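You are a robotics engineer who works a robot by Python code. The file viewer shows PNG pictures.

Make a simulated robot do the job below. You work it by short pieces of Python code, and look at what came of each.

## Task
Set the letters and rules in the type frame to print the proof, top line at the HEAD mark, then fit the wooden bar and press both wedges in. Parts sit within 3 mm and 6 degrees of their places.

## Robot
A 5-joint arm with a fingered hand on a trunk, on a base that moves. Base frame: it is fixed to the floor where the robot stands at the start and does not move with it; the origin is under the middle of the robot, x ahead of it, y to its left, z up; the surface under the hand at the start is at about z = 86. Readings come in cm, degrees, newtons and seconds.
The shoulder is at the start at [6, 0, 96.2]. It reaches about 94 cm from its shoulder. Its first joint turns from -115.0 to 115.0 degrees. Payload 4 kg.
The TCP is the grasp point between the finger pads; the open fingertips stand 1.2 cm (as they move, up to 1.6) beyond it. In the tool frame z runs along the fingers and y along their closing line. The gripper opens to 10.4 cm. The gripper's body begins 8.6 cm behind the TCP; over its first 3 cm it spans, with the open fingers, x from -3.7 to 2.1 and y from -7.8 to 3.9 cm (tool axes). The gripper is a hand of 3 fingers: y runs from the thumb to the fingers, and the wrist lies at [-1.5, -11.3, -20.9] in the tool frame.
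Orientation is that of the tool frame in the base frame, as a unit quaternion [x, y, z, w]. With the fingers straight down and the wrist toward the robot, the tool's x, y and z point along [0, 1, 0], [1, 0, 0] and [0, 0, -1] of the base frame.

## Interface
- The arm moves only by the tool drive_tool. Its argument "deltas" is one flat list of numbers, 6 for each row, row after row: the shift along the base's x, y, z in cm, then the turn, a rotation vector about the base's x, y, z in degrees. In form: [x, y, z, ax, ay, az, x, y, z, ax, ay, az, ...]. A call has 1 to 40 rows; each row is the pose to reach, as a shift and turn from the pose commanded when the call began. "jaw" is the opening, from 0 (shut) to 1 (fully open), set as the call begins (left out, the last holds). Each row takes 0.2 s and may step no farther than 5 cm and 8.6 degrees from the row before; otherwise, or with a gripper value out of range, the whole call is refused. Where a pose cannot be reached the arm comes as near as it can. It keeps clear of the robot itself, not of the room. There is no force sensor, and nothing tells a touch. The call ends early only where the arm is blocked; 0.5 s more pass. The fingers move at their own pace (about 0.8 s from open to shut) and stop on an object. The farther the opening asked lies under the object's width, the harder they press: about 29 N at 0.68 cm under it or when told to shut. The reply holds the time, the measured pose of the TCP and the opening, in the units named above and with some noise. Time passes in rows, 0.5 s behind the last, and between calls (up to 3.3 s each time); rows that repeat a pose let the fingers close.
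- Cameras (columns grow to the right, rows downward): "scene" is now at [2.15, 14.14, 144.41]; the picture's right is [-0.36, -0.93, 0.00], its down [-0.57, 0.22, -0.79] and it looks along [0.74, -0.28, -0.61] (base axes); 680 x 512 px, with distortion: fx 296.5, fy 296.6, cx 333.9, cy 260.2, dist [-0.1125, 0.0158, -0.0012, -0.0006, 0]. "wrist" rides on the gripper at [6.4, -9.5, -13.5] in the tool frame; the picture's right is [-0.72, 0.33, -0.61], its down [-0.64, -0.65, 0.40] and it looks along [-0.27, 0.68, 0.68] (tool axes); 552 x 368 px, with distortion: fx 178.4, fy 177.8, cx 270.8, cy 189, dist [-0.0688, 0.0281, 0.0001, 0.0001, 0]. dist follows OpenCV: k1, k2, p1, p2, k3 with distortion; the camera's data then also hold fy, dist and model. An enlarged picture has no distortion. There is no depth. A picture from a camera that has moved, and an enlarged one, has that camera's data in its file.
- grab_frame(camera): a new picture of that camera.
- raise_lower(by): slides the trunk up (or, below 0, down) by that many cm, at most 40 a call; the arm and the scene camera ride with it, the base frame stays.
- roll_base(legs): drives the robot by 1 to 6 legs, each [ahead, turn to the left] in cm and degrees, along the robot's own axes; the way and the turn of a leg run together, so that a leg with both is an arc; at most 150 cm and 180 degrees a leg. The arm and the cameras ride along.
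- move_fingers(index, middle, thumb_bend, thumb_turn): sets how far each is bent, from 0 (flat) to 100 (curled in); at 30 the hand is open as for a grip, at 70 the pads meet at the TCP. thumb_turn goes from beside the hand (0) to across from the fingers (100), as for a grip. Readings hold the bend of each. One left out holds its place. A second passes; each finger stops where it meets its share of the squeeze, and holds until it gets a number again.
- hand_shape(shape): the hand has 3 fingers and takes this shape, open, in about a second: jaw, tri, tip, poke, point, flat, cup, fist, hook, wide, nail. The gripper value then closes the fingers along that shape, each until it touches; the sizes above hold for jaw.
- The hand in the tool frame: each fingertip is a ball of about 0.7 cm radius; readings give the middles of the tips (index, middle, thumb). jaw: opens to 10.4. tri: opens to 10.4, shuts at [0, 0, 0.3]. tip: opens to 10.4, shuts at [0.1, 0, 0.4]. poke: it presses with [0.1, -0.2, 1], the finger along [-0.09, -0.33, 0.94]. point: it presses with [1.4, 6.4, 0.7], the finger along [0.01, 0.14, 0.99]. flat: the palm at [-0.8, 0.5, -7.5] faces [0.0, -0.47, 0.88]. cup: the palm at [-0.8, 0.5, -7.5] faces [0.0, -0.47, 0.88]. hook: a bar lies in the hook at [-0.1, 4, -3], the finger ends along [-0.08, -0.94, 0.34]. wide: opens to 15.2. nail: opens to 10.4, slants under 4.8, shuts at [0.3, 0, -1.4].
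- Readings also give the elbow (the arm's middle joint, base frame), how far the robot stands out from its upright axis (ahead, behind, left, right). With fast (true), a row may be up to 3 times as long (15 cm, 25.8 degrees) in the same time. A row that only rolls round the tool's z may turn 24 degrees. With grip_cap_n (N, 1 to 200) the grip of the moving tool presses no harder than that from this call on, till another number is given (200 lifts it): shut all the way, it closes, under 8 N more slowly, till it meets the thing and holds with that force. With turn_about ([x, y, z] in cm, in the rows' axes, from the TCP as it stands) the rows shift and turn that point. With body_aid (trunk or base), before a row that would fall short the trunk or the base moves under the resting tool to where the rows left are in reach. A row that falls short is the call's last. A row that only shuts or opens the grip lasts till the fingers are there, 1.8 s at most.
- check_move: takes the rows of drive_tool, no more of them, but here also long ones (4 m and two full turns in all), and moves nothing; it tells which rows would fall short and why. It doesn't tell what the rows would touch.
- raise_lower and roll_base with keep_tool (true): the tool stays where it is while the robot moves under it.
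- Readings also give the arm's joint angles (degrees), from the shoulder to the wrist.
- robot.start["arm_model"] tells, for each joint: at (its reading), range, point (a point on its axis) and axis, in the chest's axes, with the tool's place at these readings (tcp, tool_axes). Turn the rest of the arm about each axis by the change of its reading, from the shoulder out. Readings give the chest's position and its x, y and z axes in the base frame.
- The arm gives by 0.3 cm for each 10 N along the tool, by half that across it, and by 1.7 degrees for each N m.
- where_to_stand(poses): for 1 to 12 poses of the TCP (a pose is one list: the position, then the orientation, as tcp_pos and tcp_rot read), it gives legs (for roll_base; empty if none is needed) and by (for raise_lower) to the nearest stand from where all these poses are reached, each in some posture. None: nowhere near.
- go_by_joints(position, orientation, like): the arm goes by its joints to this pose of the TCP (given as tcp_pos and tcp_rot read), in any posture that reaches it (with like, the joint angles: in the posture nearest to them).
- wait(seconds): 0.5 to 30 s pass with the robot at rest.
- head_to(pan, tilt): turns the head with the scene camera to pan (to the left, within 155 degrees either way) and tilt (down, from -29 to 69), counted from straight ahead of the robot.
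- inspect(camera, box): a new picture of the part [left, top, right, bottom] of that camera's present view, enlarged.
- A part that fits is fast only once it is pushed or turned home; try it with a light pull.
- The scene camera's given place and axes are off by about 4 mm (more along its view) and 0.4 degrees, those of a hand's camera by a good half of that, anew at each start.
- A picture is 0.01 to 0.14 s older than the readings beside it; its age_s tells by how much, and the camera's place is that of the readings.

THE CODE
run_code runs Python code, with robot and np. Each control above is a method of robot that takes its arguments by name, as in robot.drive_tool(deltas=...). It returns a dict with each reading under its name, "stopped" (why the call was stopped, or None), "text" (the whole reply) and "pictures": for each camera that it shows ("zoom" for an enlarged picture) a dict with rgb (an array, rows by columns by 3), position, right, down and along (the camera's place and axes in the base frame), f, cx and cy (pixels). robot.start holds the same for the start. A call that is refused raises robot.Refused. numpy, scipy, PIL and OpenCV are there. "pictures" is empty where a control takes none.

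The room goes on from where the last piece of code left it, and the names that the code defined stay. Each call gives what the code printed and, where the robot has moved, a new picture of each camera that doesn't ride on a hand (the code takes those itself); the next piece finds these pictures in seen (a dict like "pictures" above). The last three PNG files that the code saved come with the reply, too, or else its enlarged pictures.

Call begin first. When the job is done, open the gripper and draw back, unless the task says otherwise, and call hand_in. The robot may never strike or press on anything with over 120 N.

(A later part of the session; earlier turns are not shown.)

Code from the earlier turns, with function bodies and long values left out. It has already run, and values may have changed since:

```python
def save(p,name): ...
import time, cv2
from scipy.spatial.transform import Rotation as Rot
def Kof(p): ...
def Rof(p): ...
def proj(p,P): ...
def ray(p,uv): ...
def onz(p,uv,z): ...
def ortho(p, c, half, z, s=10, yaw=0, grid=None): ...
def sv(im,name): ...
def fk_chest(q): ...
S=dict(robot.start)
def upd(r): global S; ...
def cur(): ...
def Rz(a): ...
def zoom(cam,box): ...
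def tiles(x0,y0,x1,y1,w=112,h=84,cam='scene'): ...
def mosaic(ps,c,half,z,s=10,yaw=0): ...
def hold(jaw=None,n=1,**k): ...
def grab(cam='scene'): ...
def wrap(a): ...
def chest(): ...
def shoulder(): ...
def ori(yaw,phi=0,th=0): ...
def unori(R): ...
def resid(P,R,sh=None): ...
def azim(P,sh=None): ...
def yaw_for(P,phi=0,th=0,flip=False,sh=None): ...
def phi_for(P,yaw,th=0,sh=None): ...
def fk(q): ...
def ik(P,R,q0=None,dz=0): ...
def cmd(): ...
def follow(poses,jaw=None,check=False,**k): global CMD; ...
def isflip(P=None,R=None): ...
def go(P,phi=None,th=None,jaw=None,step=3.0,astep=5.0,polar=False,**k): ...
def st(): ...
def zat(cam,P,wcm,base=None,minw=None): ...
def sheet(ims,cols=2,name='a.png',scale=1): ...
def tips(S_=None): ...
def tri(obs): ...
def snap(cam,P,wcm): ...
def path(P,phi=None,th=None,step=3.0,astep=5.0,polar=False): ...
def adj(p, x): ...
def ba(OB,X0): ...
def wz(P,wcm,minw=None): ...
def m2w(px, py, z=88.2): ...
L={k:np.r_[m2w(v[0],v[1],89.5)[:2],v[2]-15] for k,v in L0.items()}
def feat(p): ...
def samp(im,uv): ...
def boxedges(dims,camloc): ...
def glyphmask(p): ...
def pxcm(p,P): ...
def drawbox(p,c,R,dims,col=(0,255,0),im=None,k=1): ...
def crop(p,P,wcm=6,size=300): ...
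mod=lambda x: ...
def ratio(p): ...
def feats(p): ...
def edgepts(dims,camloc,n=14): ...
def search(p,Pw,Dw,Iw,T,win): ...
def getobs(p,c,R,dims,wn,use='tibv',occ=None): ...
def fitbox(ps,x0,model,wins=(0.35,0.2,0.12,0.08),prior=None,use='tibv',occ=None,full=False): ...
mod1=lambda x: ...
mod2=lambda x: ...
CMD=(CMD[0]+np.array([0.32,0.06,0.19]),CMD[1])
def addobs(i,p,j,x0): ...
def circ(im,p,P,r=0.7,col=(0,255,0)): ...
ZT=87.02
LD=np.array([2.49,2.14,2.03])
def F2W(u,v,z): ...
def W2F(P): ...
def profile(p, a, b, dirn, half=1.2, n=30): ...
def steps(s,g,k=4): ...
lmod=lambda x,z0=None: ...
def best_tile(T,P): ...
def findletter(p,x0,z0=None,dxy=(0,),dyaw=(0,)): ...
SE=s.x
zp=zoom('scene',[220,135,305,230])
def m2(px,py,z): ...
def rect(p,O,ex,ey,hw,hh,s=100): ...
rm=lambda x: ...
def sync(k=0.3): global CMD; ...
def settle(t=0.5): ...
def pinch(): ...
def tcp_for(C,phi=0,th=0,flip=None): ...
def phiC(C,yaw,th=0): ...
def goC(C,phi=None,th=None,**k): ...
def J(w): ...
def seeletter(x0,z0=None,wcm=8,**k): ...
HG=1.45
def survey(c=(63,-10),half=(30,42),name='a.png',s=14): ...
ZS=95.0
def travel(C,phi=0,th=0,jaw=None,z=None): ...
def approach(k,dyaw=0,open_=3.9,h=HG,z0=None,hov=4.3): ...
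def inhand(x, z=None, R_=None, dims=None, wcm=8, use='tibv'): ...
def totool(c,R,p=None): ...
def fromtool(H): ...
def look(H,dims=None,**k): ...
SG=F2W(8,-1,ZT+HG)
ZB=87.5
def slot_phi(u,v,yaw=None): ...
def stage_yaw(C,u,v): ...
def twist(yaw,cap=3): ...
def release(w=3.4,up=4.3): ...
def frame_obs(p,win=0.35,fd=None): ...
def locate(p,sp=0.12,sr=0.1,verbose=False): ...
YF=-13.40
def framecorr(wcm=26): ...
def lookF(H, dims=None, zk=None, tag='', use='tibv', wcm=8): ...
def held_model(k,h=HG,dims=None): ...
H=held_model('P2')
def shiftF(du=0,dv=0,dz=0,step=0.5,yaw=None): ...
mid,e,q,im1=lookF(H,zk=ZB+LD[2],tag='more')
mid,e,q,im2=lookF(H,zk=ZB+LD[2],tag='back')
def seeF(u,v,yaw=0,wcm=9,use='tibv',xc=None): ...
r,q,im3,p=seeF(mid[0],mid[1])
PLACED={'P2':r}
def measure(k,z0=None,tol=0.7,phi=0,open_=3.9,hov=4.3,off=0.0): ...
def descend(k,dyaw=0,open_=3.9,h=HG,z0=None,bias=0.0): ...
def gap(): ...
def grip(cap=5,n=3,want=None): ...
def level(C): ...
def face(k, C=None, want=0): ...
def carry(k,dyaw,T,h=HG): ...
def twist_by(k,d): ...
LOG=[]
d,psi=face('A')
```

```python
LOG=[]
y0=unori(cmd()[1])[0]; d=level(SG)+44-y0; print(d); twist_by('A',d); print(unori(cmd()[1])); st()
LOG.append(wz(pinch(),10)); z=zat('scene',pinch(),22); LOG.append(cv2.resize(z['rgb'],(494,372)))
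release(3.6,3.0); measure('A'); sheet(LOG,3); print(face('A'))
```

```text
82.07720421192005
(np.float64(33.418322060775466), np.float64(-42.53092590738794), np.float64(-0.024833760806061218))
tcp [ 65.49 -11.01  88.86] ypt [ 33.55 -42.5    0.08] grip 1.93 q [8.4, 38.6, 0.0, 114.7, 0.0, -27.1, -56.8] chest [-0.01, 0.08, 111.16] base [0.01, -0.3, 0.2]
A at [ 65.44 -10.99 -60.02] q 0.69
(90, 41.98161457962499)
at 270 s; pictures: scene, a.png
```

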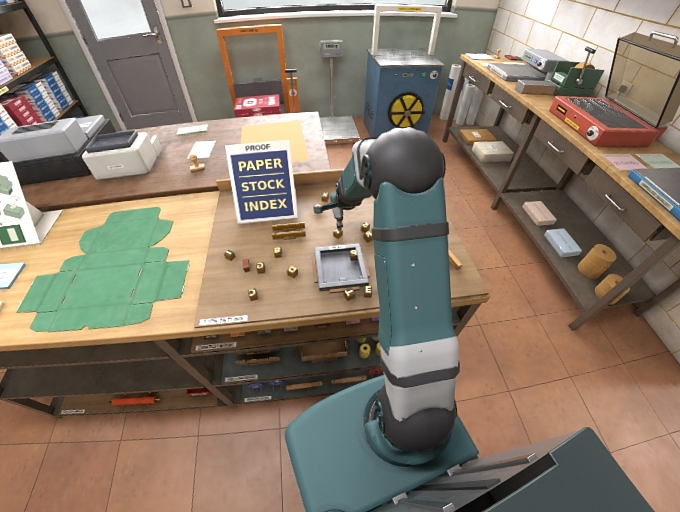

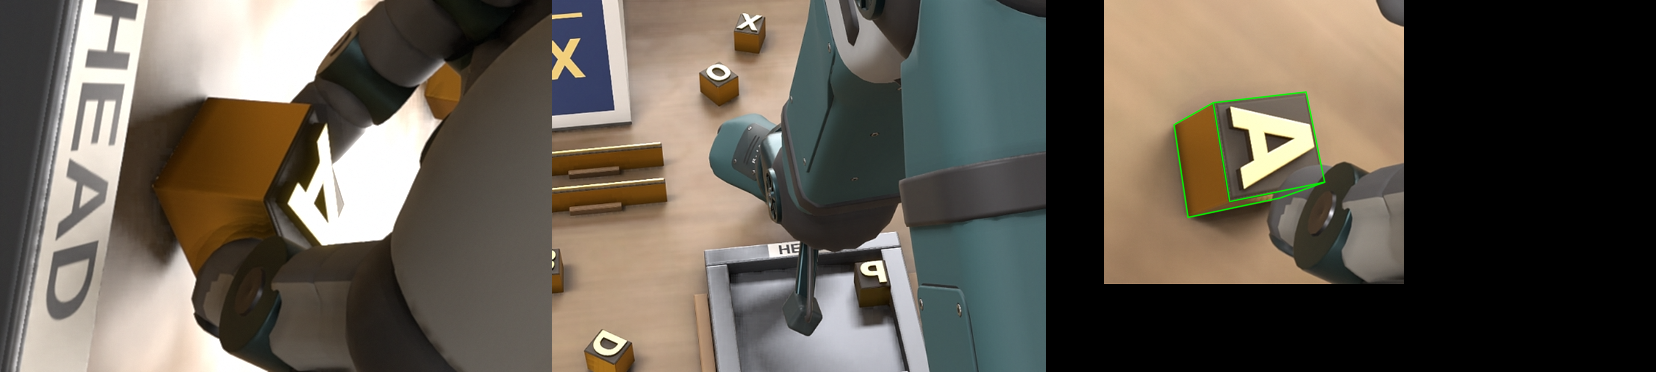

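```python
def plan_twist(k,target,sym=False):
    x=L[k]; D=float(wrap(target-x[2])); 
    if sym: D=float(wrap(2*D)/2)
    psi=wrap(x[2]-level(np.r_[x[:2],ZT+HG])); best=None
    for DD in ([D] if abs(D)<135 else [D,D-np.sign(D)*360]):
        for d in (0,90,-90,180):
            p=float(wrap(psi+d))
            if abs(p)>51: continue
            s=np.clip(p,-42,42); pr=np.clip(s+DD,-44,44)-s; rem=abs(DD-pr)
            if best is None or rem<best[0]-0.5: best=(rem,d+s-p,pr,d)
    return D,best
def turn_to(k,u,v,sym=False,tol=2.0):
    for it in range(6):
        x=L[k]; D,(rem,dy,pr,d)=plan_twist(k,stage_yaw(np.r_[x[:2],ZT+HG],u,v),sym); print(' to turn',round(D,1),'this step',round(pr,1))
        if abs(D)<tol:
            if sym and abs(wrap(x[2]-YF))>90: L[k][2]=wrap(x[2]+180)
            return
        descend(k,dy); grip(3,want=2.55 if d%180==0 else 2.2); twist_by(k,pr); release(3.6,3.0); measure(k,tol=0.9)
    raise RuntimeError('turn')
def fetch(k,u,v,sym=False,T=None,**kw):
    T=SG if T is None else T
    measure(k); d,psi=face(k); descend(k,d,**kw); grip(5,want=2.55 if d%180==0 else 2.2); carry(k,d,T,h=kw.get('h',HG))
    D=float(wrap(stage_yaw(T,u,v)-L[k][2]))
    if sym: D=float(wrap(2*D)/2)
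    s=wrap(unori(cmd()[1])[0]-level(T)); opts=[D] if abs(D)<135 else [D,D-np.sign(D)*360]
    pr=min(((abs(DD-(np.clip(s+DD,-44,44)-s)),np.clip(s+DD,-44,44)-s) for DD in opts))[1]
    if abs(pr)>1: twist_by(k,pr)
    release(3.6,3.0); measure(k,tol=0.9); turn_to(k,u,v,sym)
PITCH=2.2; VS=[-4.5+PITCH*i for i in range(5)]
def pick_for(k,u,v):
    global H
    descend(k,0); grip(5,want=2.55); H=held_model(k)
    goC(pinch()+[0,0,1.6],step=0.8); f=slot_phi(u,v); travel(F2W(u,v,0),f); goC(F2W(u,v,ZB+HG+2.7),step=2); settle(); sync()
    mid,e,q,im=lookF(H,zk=ZB+2.7+LD[2],tag='hover'); LOG.append(im)
    if q<0.35 or gap()<1.8: raise RuntimeError('hover check')
    return mid,e
LOG=[]; turn_to('A',-3,VS[1]); mid,e=pick_for('A',-3.0,VS[1]+0.4); sheet(LOG,5)
```

```text
to turn 47.9 this step 47.9
  down [-0.03 -0.07  0.17] 0.84 phi 38.8
  grip gap 2.38
A at [ 65.05 -11.05  -9.38] q 0.89
 to turn -2.9 this step -2.9
  down [ 0.01  0.03 -0.63] 0.87 phi -1.9
  grip gap 2.34
A at [ 64.84 -10.95 -13.21] q 0.94
 to turn 1.0 this step 1.0
  down [-0.24  0.03 -0.14] 0.81 phi 0.8
  grip gap 2.27
 hover mid uvz [-3.37 -1.87 91.22] ypr [ 0.15  1.21 -0.46] q 0.44 cam [ 0.07  0.04 -0.  ] [41, 0, 38, 17] pinch [-2.98 -1.9  91.67] grip 1.79
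at 301 s; pictures: scene, a.png
```

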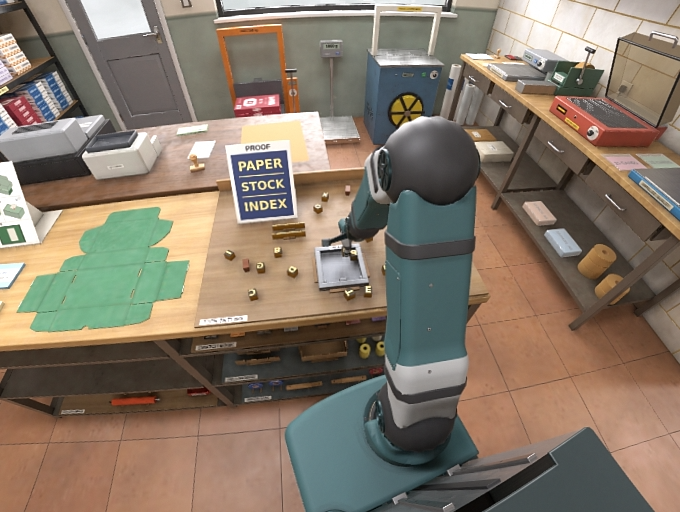

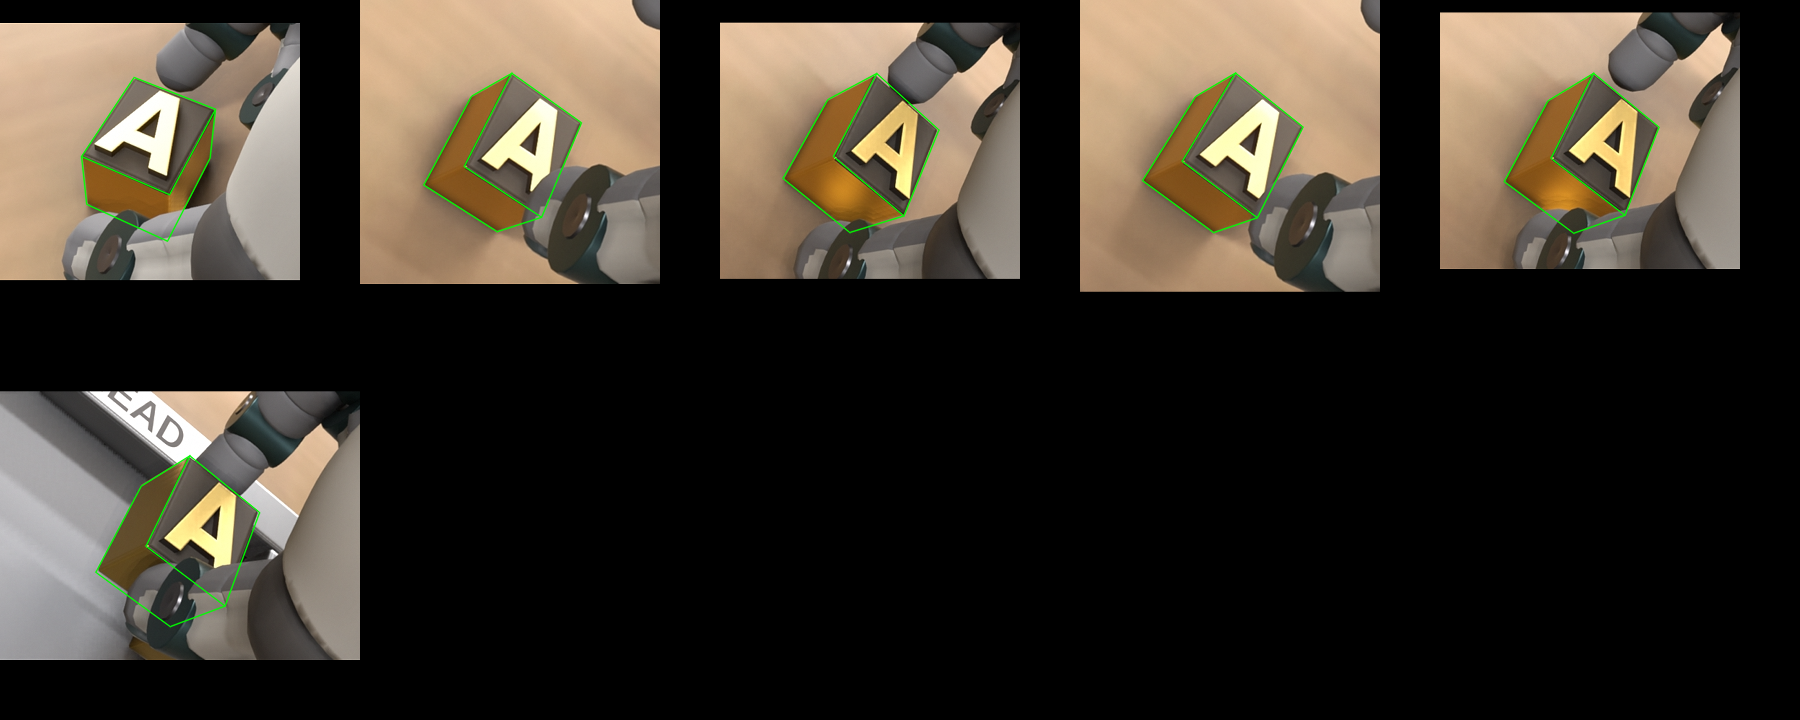

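```python
def setdown(k,u,v,mid,margin=0.4,side=-1,over=0.25,relw=3.2):
    shiftF(du=u-mid[0],dv=v-side*margin-mid[1],dz=-0.2)
    shiftF(dz=ZB+HG+0.5-pinch()[2],step=0.6); shiftF(dz=ZB+HG-0.03-pinch()[2],step=0.3)
    mid,e,q,im=lookF(H,zk=ZB+LD[2],tag='down'); LOG.append(im)
    if q<0.3 or abs(e[1])>4 or abs(e[2])>4: sv(im,'a.png'); raise RuntimeError('down check')
    if abs(e[0])>1.2: shiftF(yaw=unori(cmd()[1])[0]-e[0]*1.2)
    shiftF(du=u-mid[0],dv=v+side*over-mid[1],step=0.2)
    mid,e,q,im=lookF(H,zk=ZB+LD[2],tag='slid'); LOG.append(im)
    shiftF(dv=-side*0.2,step=0.2); release(relw)
    r,q,im,p=seeF(mid[0],mid[1]); LOG.append(im); print('SET',k,r,round(q,2)); PLACED[k]=r
    return p
LOG=[]; p=setdown('A',-3.1,VS[1],mid); LOG.append(ortho(p,F2W(-3,-3,0),(3,3),ZB+LD[2],s=60,yaw=YF)); sheet(LOG,4)
```

```text
down mid uvz [-2.9  -2.05 88.52] ypr [0.34 0.42 0.23] q 0.48 cam [ 0.05  0.06 -0.09] [36, 0, 37, 14] pinch [-2.71 -1.93 88.92] grip 1.99
 slid mid uvz [-3.05 -2.31 88.52] ypr [-0.05 -0.04  0.49] q 0.46 cam [-0.12  0.05 -0.08] [38, 0, 37, 13] pinch [-2.91 -2.44 88.92] grip 1.99
SET A [-3.02 -2.29  0.04] 0.44
at 309 s; pictures: scene, a.png
```

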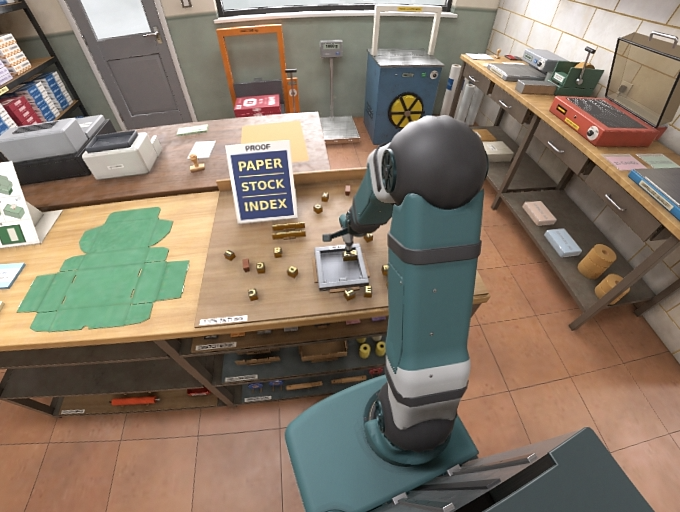

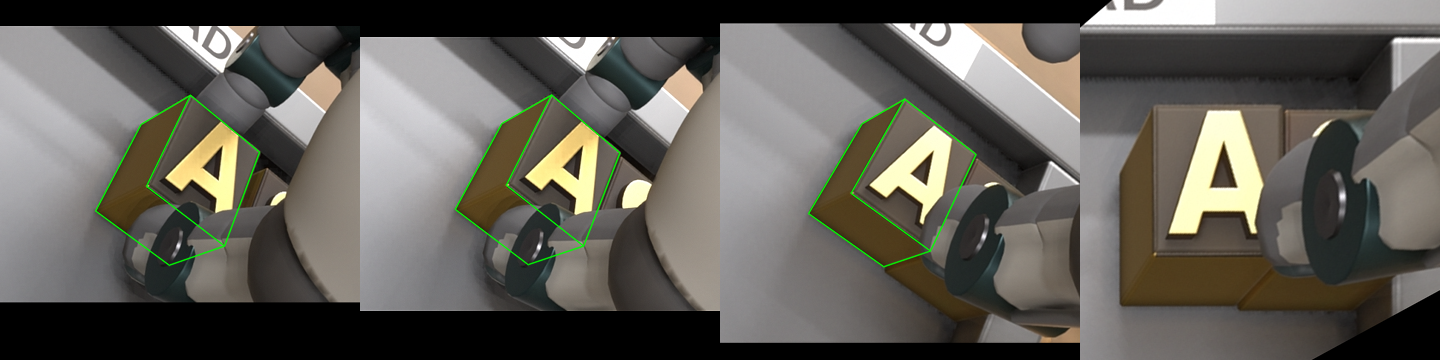

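```python
LOG=[]; fetch('P1',-3,VS[2]); mid,e=pick_for('P1',-3.0,VS[2]+0.4); p=setdown('P1',-3.1,VS[2],mid)
LOG.append(ortho(p,F2W(-3,VS[2]-1,0),(3,3),ZB+LD[2],s=60,yaw=YF)); sheet(LOG,5,scale=0.7)
```

```text
P1 at [ 56.39 -40.4  -49.49] q 0.86
  down [0.01 0.06 0.04] 0.8 phi 6.7
  grip gap 2.15
P1 at [ 65.57 -10.91 -14.14] q 0.95
 to turn -0.4 this step -0.4
  down [-0.03 -0.05 -0.32] 0.83 phi 1.6
  grip gap 2.17
 hover mid uvz [-3.27  0.38 91.22] ypr [-1.39  0.65  0.31] q 0.41 cam [-0.    0.04 -0.04] [33, 0, 41, 19] pinch [-3.03  0.35 91.66] grip 1.96
 down mid uvz [-3.01  0.18 88.52] ypr [0.76 0.06 0.4 ] q 0.36 cam [-0.05  0.17 -0.05] [24, 0, 40, 21] pinch [-2.86  0.27 88.92] grip 1.97
 slid mid uvz [-3.01 -0.11 88.52] ypr [ 0.15 -0.14 -0.05] q 0.43 cam [ 0.    0.03 -0.03] [27, 0, 40, 20] pinch [-2.94 -0.26 88.92] grip 2.01
SET P1 [-3.01 -0.16  0.09] 0.31
at 346 s; pictures: scene, a.png
```

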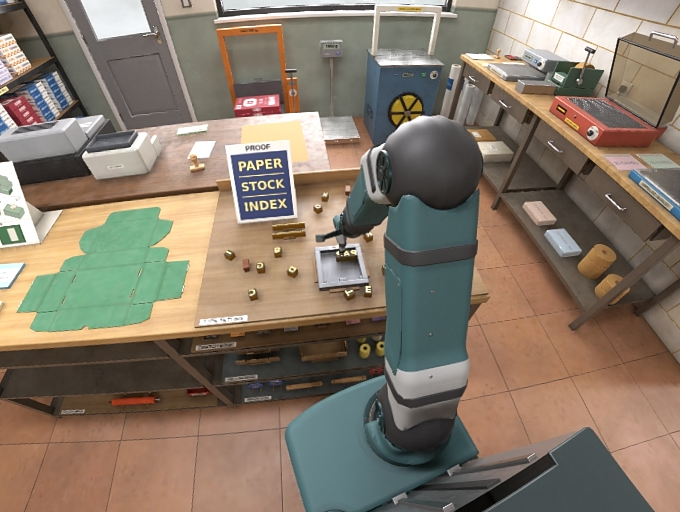

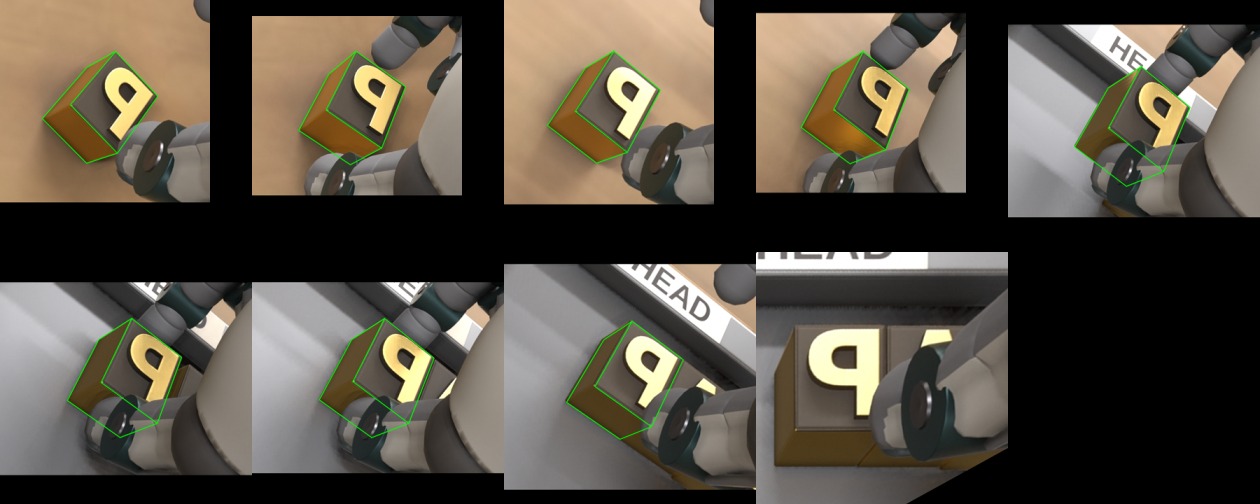

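```python
print(samp(feats(p),proj(p,np.array([F2W(-3,0.92,88.4),F2W(-4.27,-0.1,88.4),F2W(-3.8,0.5,89.6),F2W(-5.5,1,87.5)]))))
import inspect as _i
def search(p,Pw,Dw,Iw,T,win):
    uv=proj(p,Pw); t=proj(p,Pw+0.01*Dw)-uv; t/=np.linalg.norm(t,axis=1,keepdims=True)+1e-12; nr=np.c_[-t[:,1],t[:,0]]
    nr*=-np.sign(((proj(p,Pw+0.01*Iw)-uv)*nr).sum(1)+1e-12)[:,None]
    win=np.ceil(win*2)/2; s=np.arange(-win-1,win+1.01,0.5); G=uv[:,None]+s[None,:,None]*nr[:,None]
    F3=sum(samp(feats(p),G+k*t[:,None]) for k in (-1.5,0,1.5))/3
    F=np.where((T=='t')[:,None],F3[...,1],F3[...,0])
    g=F[:,2:]-F[:,:-2]; s=s[1:-1]
    sc=np.minimum(g,12)+0.2*g; sc=sc*np.exp(-0.5*(s/(win*1.2))**2)
    i=np.clip(sc.argmax(1),1,len(s)-2); k=np.arange(len(uv))
    for _ in range(2): i=np.clip(i+(g[k,i+1]>g[k,i])*1-((g[k,i-1]>g[k,i])&(g[k,i+1]<=g[k,i]))*1,1,len(s)-2)
    a,b,c=g[k,i-1],g[k,i],g[k,i+1]
    den=a-2*b+c; off=s[i]+np.clip(np.where(den<-1e-6,0.5*(a-c)/np.where(den<-1e-6,den,-1),0),-1,1)*0.5
    e=uv+off[:,None]*nr; Fi=samp(feats(p),e-3.5*nr); Fo=samp(feats(p),e+2.5*nr); Fi2=samp(feats(p),e-2.5*nr)
    H,W=p['rgb'].shape[:2]; ok=(uv[:,0]>3)&(uv[:,0]<W-4)&(uv[:,1]>3)&(uv[:,1]<H-4)&(b>2.0)&(b>=a)&(b>=c)
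    gl=lambda F:(F[:,2]>0.9*F[:,1])&(F[:,1]>215)|((F[:,2]>0.86*F[:,1])&(F[:,1]>235))
    ok&=np.where(T=='t',~gl(Fo)&~gl(Fi2)&(Fo[:,1]-Fi2[:,1]>15)&(Fi2[:,0]>-5),np.minimum(Fi[:,0],Fi2[:,0])<-3)
    return e,nr,ok,b
print(seeF(-3,-0.15)[:2])
LOG=[]; fetch('E1',-3,VS[3]); mid,e=pick_for('E1',-3.0,VS[3]+0.4); p=setdown('E1',-3.05,VS[3],mid)
LOG.append(ortho(p,F2W(-3,VS[3]-1,0),(3,3),ZB+LD[2],s=60,yaw=YF)); sheet(LOG,6,scale=0.6)
```

```text
[[ -6.71  82.62  70.83]
 [-17.96  71.23  58.72]
 [ 18.31  95.14  87.79]
 [ 50.77 131.06 129.29]]
(array([-3.02, -0.09, -0.06]), 0.6481481481481481)
E1 at [  41.93  -23.66 -108.49] q 0.84
  down [ 0.15  0.06 -0.36] 0.83 phi -11.9
  grip gap 1.83
E1 at [ 65.59 -11.22 -59.81] q 0.75
 to turn 42.5 this step 42.5
  down [0.03 0.04 0.14] 0.8 phi 38.8
  grip gap 2.31
E1 at [ 65.34 -11.12 -18.97] q 0.93
 to turn 1.7 this step 1.7
  down [-0.08 -0.07  0.02] 0.74 phi 4.8
  grip gap 2.16
 hover mid uvz [-3.48  2.4  91.21] ypr [0.37 0.29 0.08] q 0.49 cam [ 0.06  0.02 -0.02] [24, 0, 0, 26] pinch [-3.02  2.52 91.65] grip 1.93
 down mid uvz [-2.79  2.32 88.51] ypr [0.48 0.11 0.37] q 0.46 cam [-0.01  0.05 -0.01] [17, 0, 0, 30] pinch [-2.59  2.61 88.92] grip 1.93
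 slid mid uvz [-2.87  2.09 88.52] ypr [ 0.03 -0.09  0.3 ] q 0.54 cam [0.15 0.03 0.  ] [17, 0, 13, 28] pinch [-2.85  2.14 88.92] grip 1.93
SET E1 [-2.87  2.04  0.06] 0.63
at 400 s; pictures: scene, a.png
```

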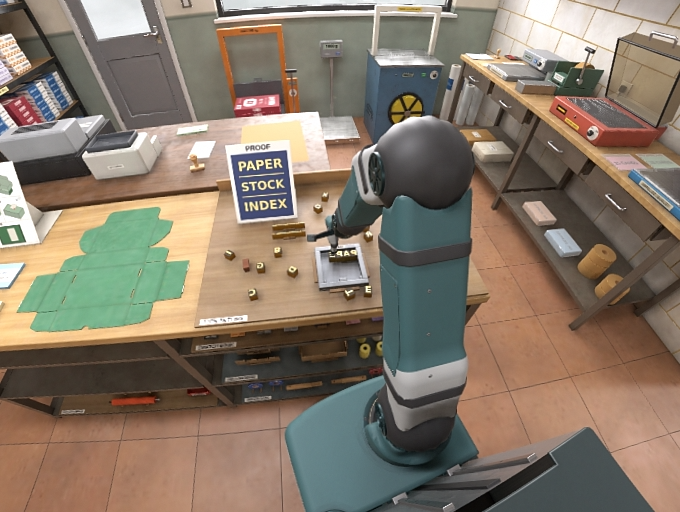

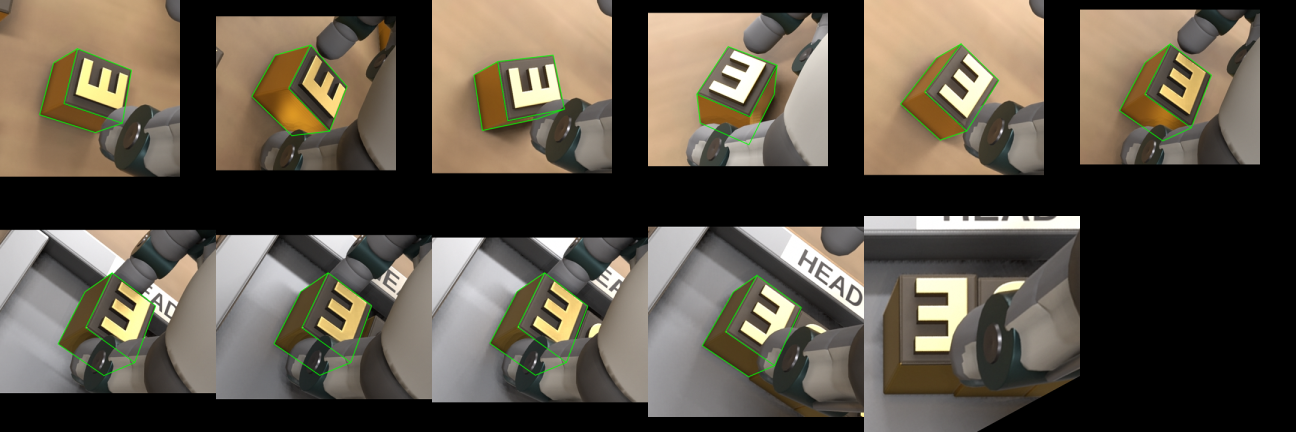

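```python
LOG=[]; measure('S'); print(face('S'),W2F([*L['S'][:2],0]),W2F([*L['R'][:2],0]))
def glyph(k,z0=None,s=130):
    z0=ZT if z0 is None else z0
    x=L[k]; p=wz([*x[:2],z0+1.5],7); return ortho(p,x[:2],(1.6,1.6),z0+2.25,s=s,yaw=x[2])
x=L['S']; goC([*(x[:2]+Rz(level(np.r_[x[:2],88])).apply([5,-4.5,0])[:2]),ZT+7]); settle(); x1,q,im=seeletter(x); L['S']=x1; print(x1,q)
gS=glyph('S'); 
# proof letters, rectified roughly
pp=zp; sheet([gS,gS[:,::-1],np.ascontiguousarray(gS[::-1]),cv2.resize(zp['rgb'][250:320,225:295],(416,416),interpolation=cv2.INTER_CUBIC)],4)
```

```text
S at [ 64.69 -20.79 -51.19] q 0.92
(0, -30.237766264254645) [  9.03 -10.66   0.  ] [  4.65 -10.69   0.  ]
[ 64.61 -20.78 -51.41] 0.8709677419354839
at 405 s; pictures: scene, a.png
```

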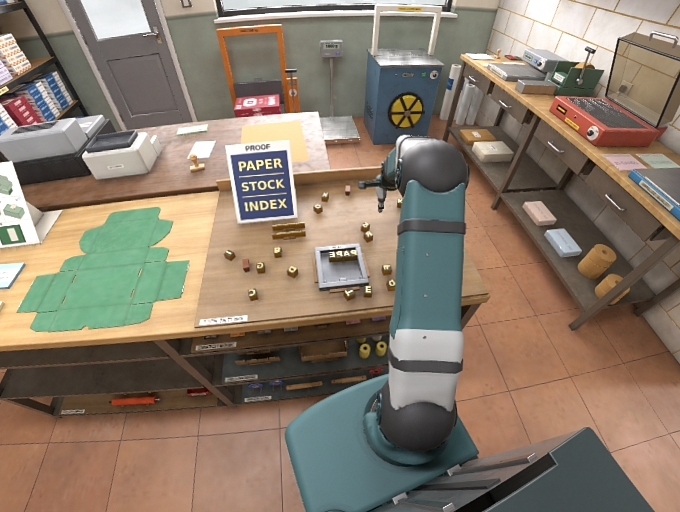

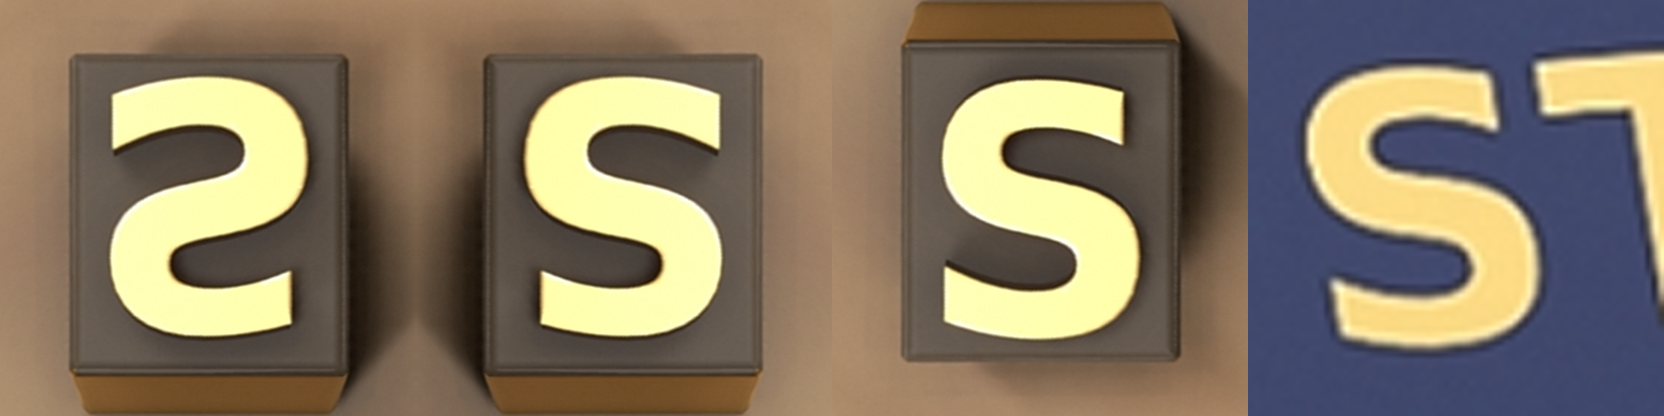

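```python
L['S'][2]=wrap(L['S'][2]+180)
LOG=[]; measure('S'); d,psi=face('S'); descend('S',d,open_=3.6); grip(5,want=2.55); carry('S',d,F2W(9,-18,ZT+HG)); release(3.6,3.0); measure('S',tol=0.9)
fetch('R',-3,4.4); sheet(LOG,6,scale=0.6)
```

```text
S at [ 64.66 -20.72 128.4 ] q 0.92
  down [-0.18 -0.03 -0.09] 0.69 phi 24.6
  grip gap 2.18
S at [ 62.99 -27.88 122.45] q 0.95
R at [ 60.32 -19.77   5.75] q 0.71
  down [ 0.06  0.09 -0.12] 0.69 phi -20.7
  grip gap 2.34
R at [ 65.7  -11.03 -19.45] q 0.93
 to turn -0.2 this step -0.2
at 445 s; pictures: scene, a.png
```

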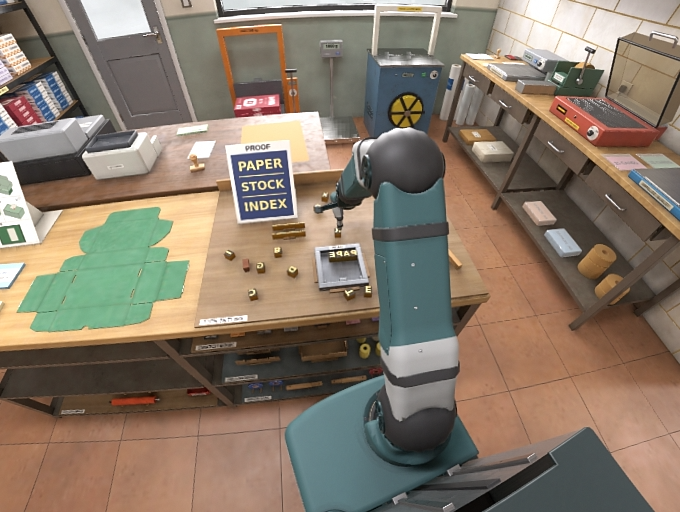

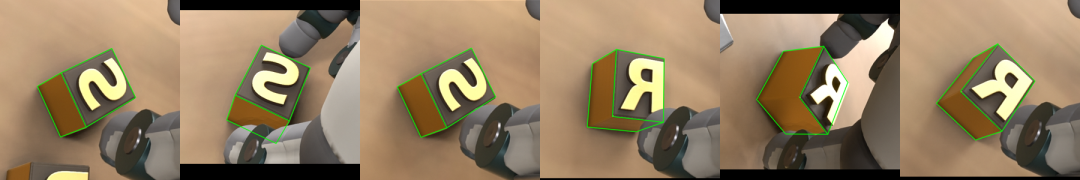

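```python
def sceneF():
    p=adj(zat('scene',F2W(-6,0,88),22),SE); x,n=locate(p); return adj(p,x),x,n
def topview(p,z=None,s=50,c=(-6,0),half=(8.5,8.5),marks=True):
    z=ZB+2.1 if z is None else z
    im=ortho(p,F2W(c[0],c[1],0),half,z,s=s,yaw=YF)
    if marks:
        for v in (-5.6,5.6): x=int(round((half[1]-(v-c[1]))*s)); im[::6,x]=(255,0,0)
        for u in (0,-12.28): 
            y=int(round((half[0]-(u-c[0]))*s))
            if 0<=y<im.shape[0]: im[y,::6]=(255,0,0)
    return im
LOG=[]
p,x,n=sceneF(); print(x,n); tv=topview(p,s=70,c=(-3,0),half=(4,7.5)); sv(tv,'b.png')
def camrel(p,c,R):
    M=Rot.from_matrix(Rof(p)); return M.apply(c-p['position']),M*R
descend('R',0); grip(5,want=2.55); H=held_model('R')
def rawfit(H,zk):
    c0,Rb=fromtool(H); p=wz(c0-[0,0,1],8); c0=np.r_[c0[:2],zk]
    m=lambda y:(c0+y[:3],Rot.from_rotvec(np.radians(y[3:6]))*Rb,LD)
    y,q=fitbox([p],np.zeros(6),m,wins=(0.4,0.25,0.15,0.08),prior=lambda y:np.r_[y[:2]/0.3,y[2]/0.003,y[3:]/10]); c,R,_=m(y)
    a,b=camrel(p,c,R); print('cam-rel',a,'dir',a[:2]/a[2]*100,'camz',p['position'][2],'tcp',cur()[0]-CMD[0],'ypr',R.as_euler('ZYX',degrees=True),round(q,2),S['fingertips'])
rawfit(H,ZT+LD[2]); goC(pinch()+[0,0,1.6],step=0.8); rawfit(H,ZT+1.6+LD[2])
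f=slot_phi(-3,4.38); travel(F2W(-2.8,4.38,0),f); goC(F2W(-2.8,4.38,ZB+HG+2.7),step=2); settle(); sync(); rawfit(H,ZB+2.7+LD[2])
mid,e,q,im=lookF(H,zk=ZB+2.7+LD[2],tag='hover'); r,q,im2,p=seeF(-2.87,2.05); print(r,q); sheet([im,im2],2)
```

```text
[ 0.01 -0.01 -0.   -0.   -0.01  0.08] [50, 0, 0, 43]
  down [ 0.02 -0.05 -0.1 ] 0.66 phi 5.3
  grip gap 2.22
cam-rel [-0.37  3.2  16.72] dir [-2.19 19.11] camz 102.4192726718061 tcp [ 0.05 -0.01 -0.02] ypr [-18.97  -0.21   0.08] 0.48 [[0.01, 1.91, 0.45], [-0.9, -0.31, -5.38], [-0.03, -1.71, 0.3]]
cam-rel [-0.36  3.2  16.72] dir [-2.13 19.14] camz 104.00940053875128 tcp [-0.18  0.03  0.13] ypr [-18.69  -0.04   0.23] 0.47 [[0.01, 1.91, 0.45], [-0.81, -0.29, -5.55], [-0.03, -1.71, 0.3]]
cam-rel [-0.35  3.19 16.66] dir [-2.09 19.14] camz 105.61645144713398 tcp [0.01 0.09 0.11] ypr [-12.6    0.75   0.47] 0.48 [[0.01, 1.91, 0.45], [-0.81, -0.29, -5.55], [-0.03, -1.71, 0.3]]
 hover mid uvz [-2.77  4.37 91.22] ypr [0.75 0.77 0.45] q 0.47 cam [-0.01  0.01 -0.  ] [14, 0, 0, 33] pinch [-2.81  4.42 91.7 ] grip 2.31
[-2.91  1.94  0.27] 0.23148148148148148
at 454 s; pictures: scene, b.png, a.png
```

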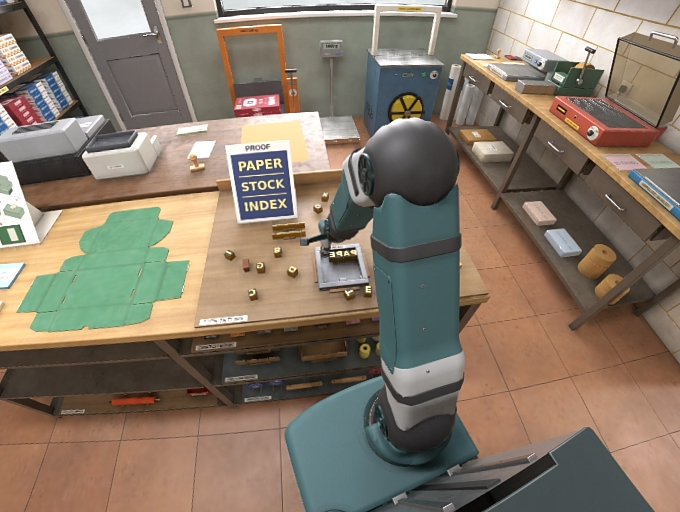

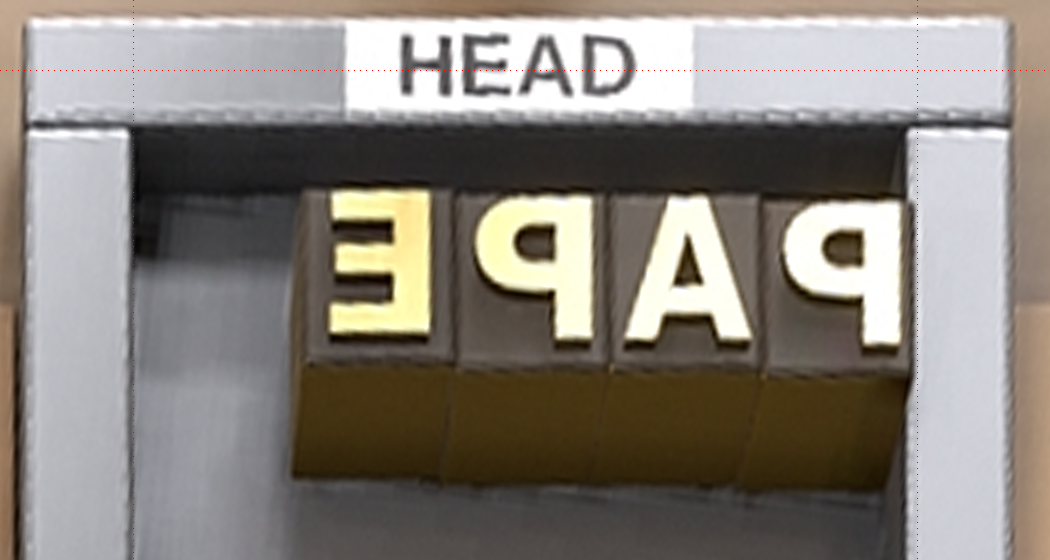

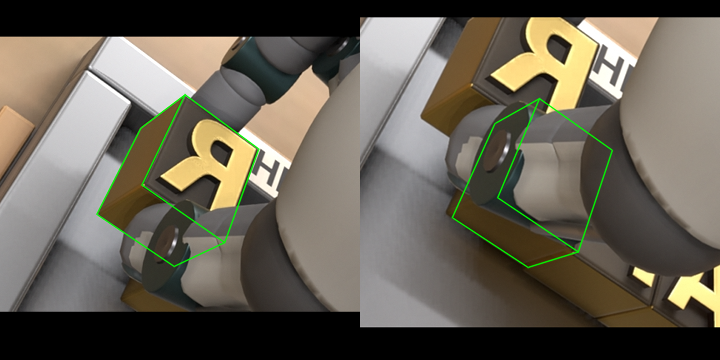

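```python
def insert(k,u,v,mid,e,relw=3.2):
    shiftF(du=u-mid[0],dv=v-mid[1],dz=-0.15,yaw=unori(cmd()[1])[0]-0.7*e[0])
    for hb in (2.35,1.5,0.7):
        shiftF(dz=ZB+HG+hb-pinch()[2],step=0.3)
        mid,e,q,im=lookF(H,zk=ZB+hb+LD[2],tag=f'h{hb}'); LOG.append(im)
        if q<0.3 or abs(e[1])>3.5 or abs(e[2])>3.5 or abs(mid[1]-v)>0.3 or abs(mid[0]-u)>0.45: sheet(LOG[-3:],3); raise RuntimeError('insert check')
        if hb>1 and abs(mid[1]-v)>0.05: shiftF(dv=0.8*(v-mid[1]))
    shiftF(dz=ZB+HG-0.03-pinch()[2],step=0.3)
    mid,e,q,im=lookF(H,zk=ZB+LD[2],tag='down'); LOG.append(im)
    if q<0.3 or abs(e[1])>3.5 or abs(e[2])>3.5 or abs(mid[0]-u)>0.45: sheet(LOG[-3:],3); raise RuntimeError('insert check')
    release(relw); r,q,im,p=seeF(mid[0],mid[1]); LOG.append(im); print('SET',k,r,round(q,2)); PLACED[k]=r
LOG=[]; insert('R',-2.95,4.385,mid,e); sheet(LOG,5,scale=0.8)
```

```text
h2.35 mid uvz [-2.9   4.26 90.87] ypr [-1.67  0.47  1.32] q 0.48 cam [ 0.05  0.04 -0.03] [17, 0, 0, 33] pinch [-2.99  4.44 91.3 ] grip 2.31
 h1.5 mid uvz [-3.05  4.46 90.02] ypr [ 0.69 -1.25  0.74] q 0.54 cam [-0.03  0.03  0.  ] [10, 0, 0, 33] pinch [-2.99  4.53 90.45] grip 2.2
 h0.7 mid uvz [-3.02  4.41 89.22] ypr [-0.17  0.04  1.85] q 0.4 cam [ 0.11  0.03 -0.04] [11, 0, 0, 33] pinch [-2.99  4.47 89.65] grip 2.24
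 down mid uvz [-2.85  4.26 88.52] ypr [ 1.53 -0.58 -2.2 ] q 0.48 cam [ 0.02  0.1  -0.03] [11, 0, 0, 33] pinch [-2.99  4.47 88.92] grip 2.28
SET R [-2.86  4.34  0.84] 0.52
at 462 s; pictures: scene, a.png
```

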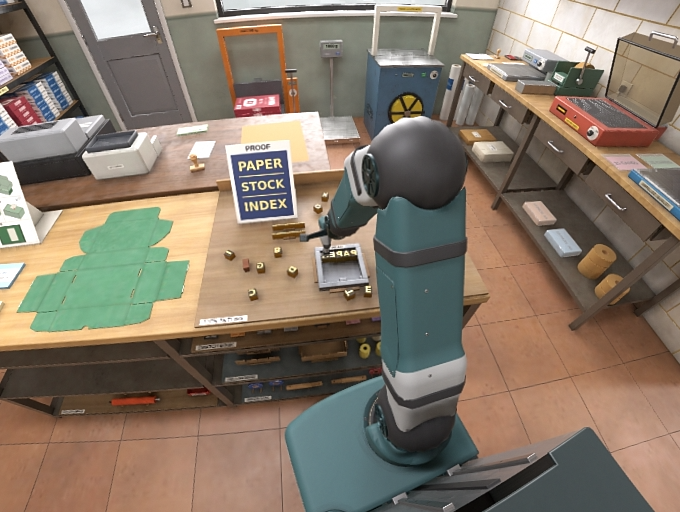

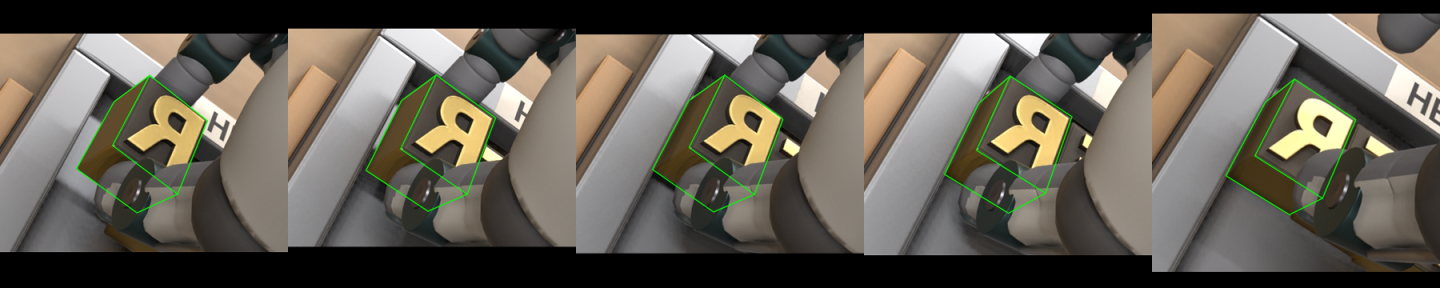

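```python
def tool_go(P,Tp,yaw=None,th=0,step=0.5,phi=None,**k):
    # put tool point Tp at P with the given yaw
    Q=np.array(P,float); f=0 if phi is None else phi
    for _ in range(4):
        if phi is None: y=YF if yaw is None else yaw; f=phi_for(Q,y,th)
        else: y=yaw_for(Q,f,th)
        Q=np.array(P)-ori(y,f,th).apply(Tp)
    return go(Q,f,th,step=step,**k)
def thumb_ready(w=6.8):
    global TH
    hold(J(w),4,grip_cap_n=200); TH=np.array(S['fingertips'][2]); TH[0]=0.0; print('thumb',TH)
TT=-12
def tgo(u,v,h,step=0.5): return tool_go(F2W(u,v,ZB+h),TH,th=TT,step=step)
def push_row(vs,ub,uends,h=1.25):
    tgo(ub,vs[0],5,step=2); settle(); sync(); tgo(ub,vs[0],h,step=0.8)
    for ue in uends:
        for v in vs:
            tgo(ub,v,h,step=1.0); tgo(ue,v,h,step=0.3); tgo(ub,v,h,step=1.0)
        vs=vs[::-1]; ub=max(ub,ue-0.55)
    tgo(ub,vs[0],5,step=1.0)
def park():
    c=pinch(); goC([c[0],c[1],ZS+1],0,0,step=2); travel(F2W(6,-10,0),z=ZS+1); settle(); sync()
goC(pinch()+[0,0,2]); thumb_ready()
push_row([4.36,2.08,-0.1,-2.3,-4.5],-5.4,[-4.1]); park()
p,x,n=sceneF(); sv(topview(p,s=60,c=(-3,0),half=(4,7.5)),'a.png')
```

```text
thumb [ 0.   -4.21  0.32]
at 486 s; pictures: scene, a.png
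```

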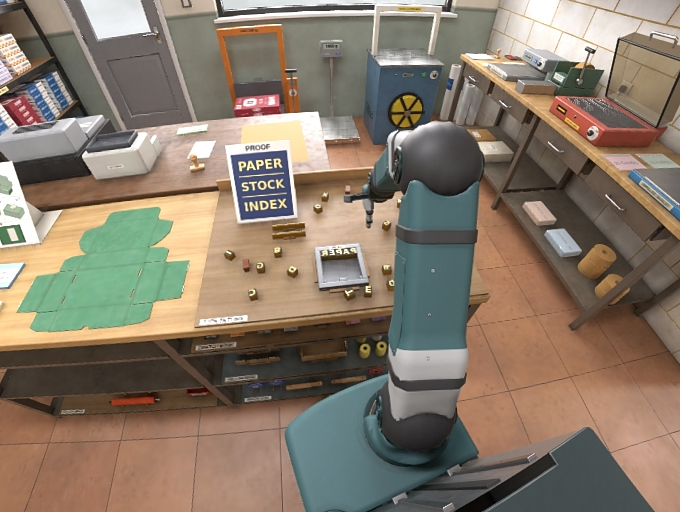

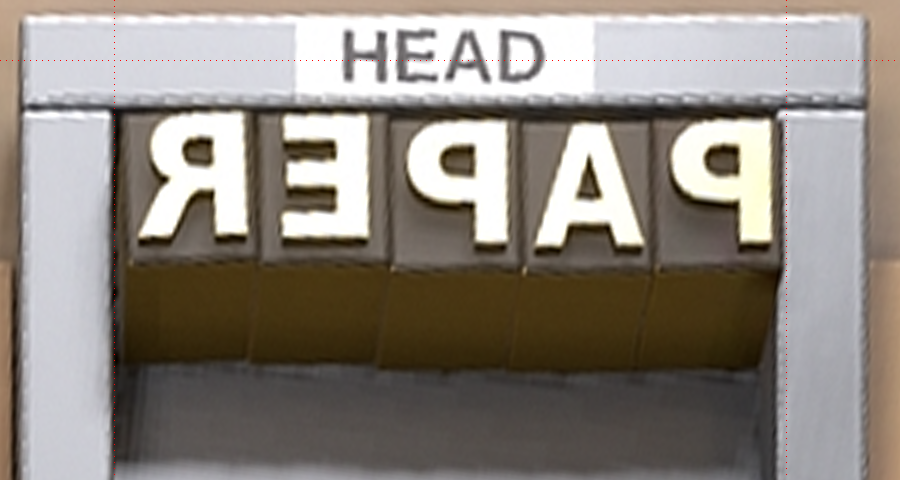

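```python
travel(F2W(-1,3,0)); thumb_ready()
push_row([4.36,2.08,-0.1,-2.3,-4.5],-4.6,[-3.0]); park()
p,x,n=sceneF(); sv(topview(p,s=60,c=(-3,0),half=(4,7.5)),'a.png')
for v in (4.36,2.1,-0.1,-2.3,-4.5):
    P=F2W(-1.3,v,0); x,q=fitbox([p],[P[0],P[1],YF],lambda x:lmod(x,ZB),wins=(0.3,0.15,0.08),use='ib'); print(W2F([*x[:2],0])[:2],x[2]-YF,q)
```

```text
thumb [ 0.   -4.21  0.32]
[-1.28  4.5 ] 0.8025686892513502 0.6607142857142857
[-1.28  2.  ] -0.9632379747683313 0.6607142857142857
[-1.28 -0.29] 0.9510735730882391 0.5178571428571429
[-1.27 -2.49] 1.7815116665201778 0.5178571428571429
[  -1.3  1110.94] 0.008630657018715127 0.0
at 513 s; pictures: scene, a.png
```

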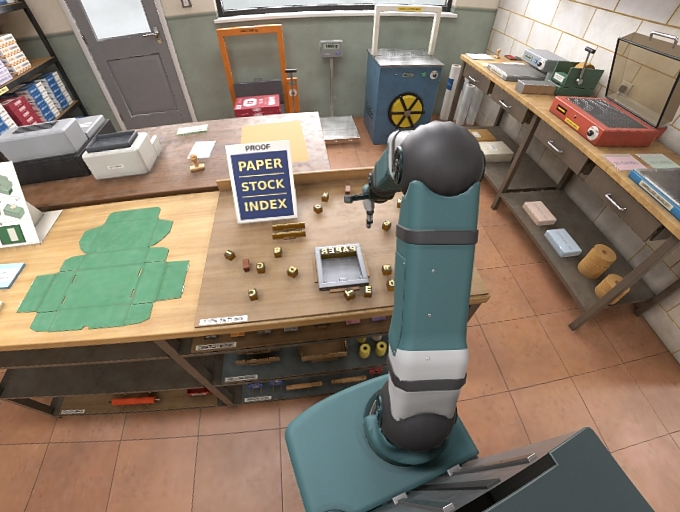

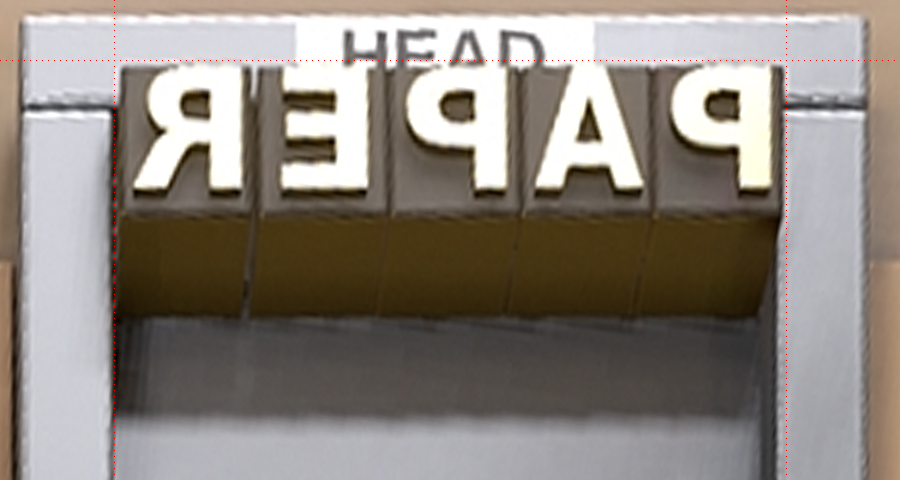

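```python
U2=-5.8
def do(k,u,i,sym=False,**kw):
    global LOG
    LOG=[]; fetch(k,u,VS[i],sym,**kw); mid,e=pick_for(k,u+0.1,VS[i]+0.4); p=setdown(k,u,VS[i],mid)
    LOG.append(ortho(p,F2W(u,VS[i]-1,0),(3,3),ZB+LD[2],s=60,yaw=YF)); sheet(LOG,7,scale=0.55)
do('S',U2,0)
```

```text
S at [ 62.92 -27.89 122.53] q 0.89
  down [-0.03  0.1  -0.55] 0.68 phi 23.8
  grip gap 2.3
S at [ 65.61 -11.1  125.47] q 0.74
 to turn -135.1 this step -86.0
  down [ 0.03 -0.    0.66] 0.73 phi -37.1
  grip gap 1.89
S at [ 65.37 -11.07  35.91] q 0.74
 to turn -45.5 this step -45.5
  down [-0.07  0.1   2.11] 0.68 phi -37.1
  grip gap 2.31
S at [ 65.4  -11.2  -12.01] q 0.91
 to turn 2.3 this step 2.3
  down [-0.06  0.14 -0.34] 0.77 phi -0.1
  grip gap 2.14
S at [ 65.13 -11.24  -7.9 ] q 0.89
 to turn -1.9 this step -1.9
  down [-0.01  0.09 -0.1 ] 0.83 phi -3.0
  grip gap 2.19
 hover mid uvz [-5.82 -4.11 91.21] ypr [ 1.66 -0.46 -0.71] q 0.6 cam [ 0.04  0.05 -0.06] [45, 0, 38, 13] pinch [-5.65 -4.09 91.66] grip 1.99
 down mid uvz [-5.83 -4.08 88.52] ypr [-0.45  0.11  0.36] q 0.57 cam [ 0.09  0.05 -0.04] [42, 0, 38, 6] pinch [-5.63 -4.07 88.92] grip 2.15
 slid mid uvz [-5.84 -4.51 88.52] ypr [-0.32  0.02  0.6 ] q 0.6 cam [-0.04  0.16 -0.06] [45, 0, 38, 18] pinch [-5.6  -4.74 88.92] grip 2.17
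SET S [-5.8  -4.49 -0.17] 0.81
at 593 s; pictures: scene, a.png
```

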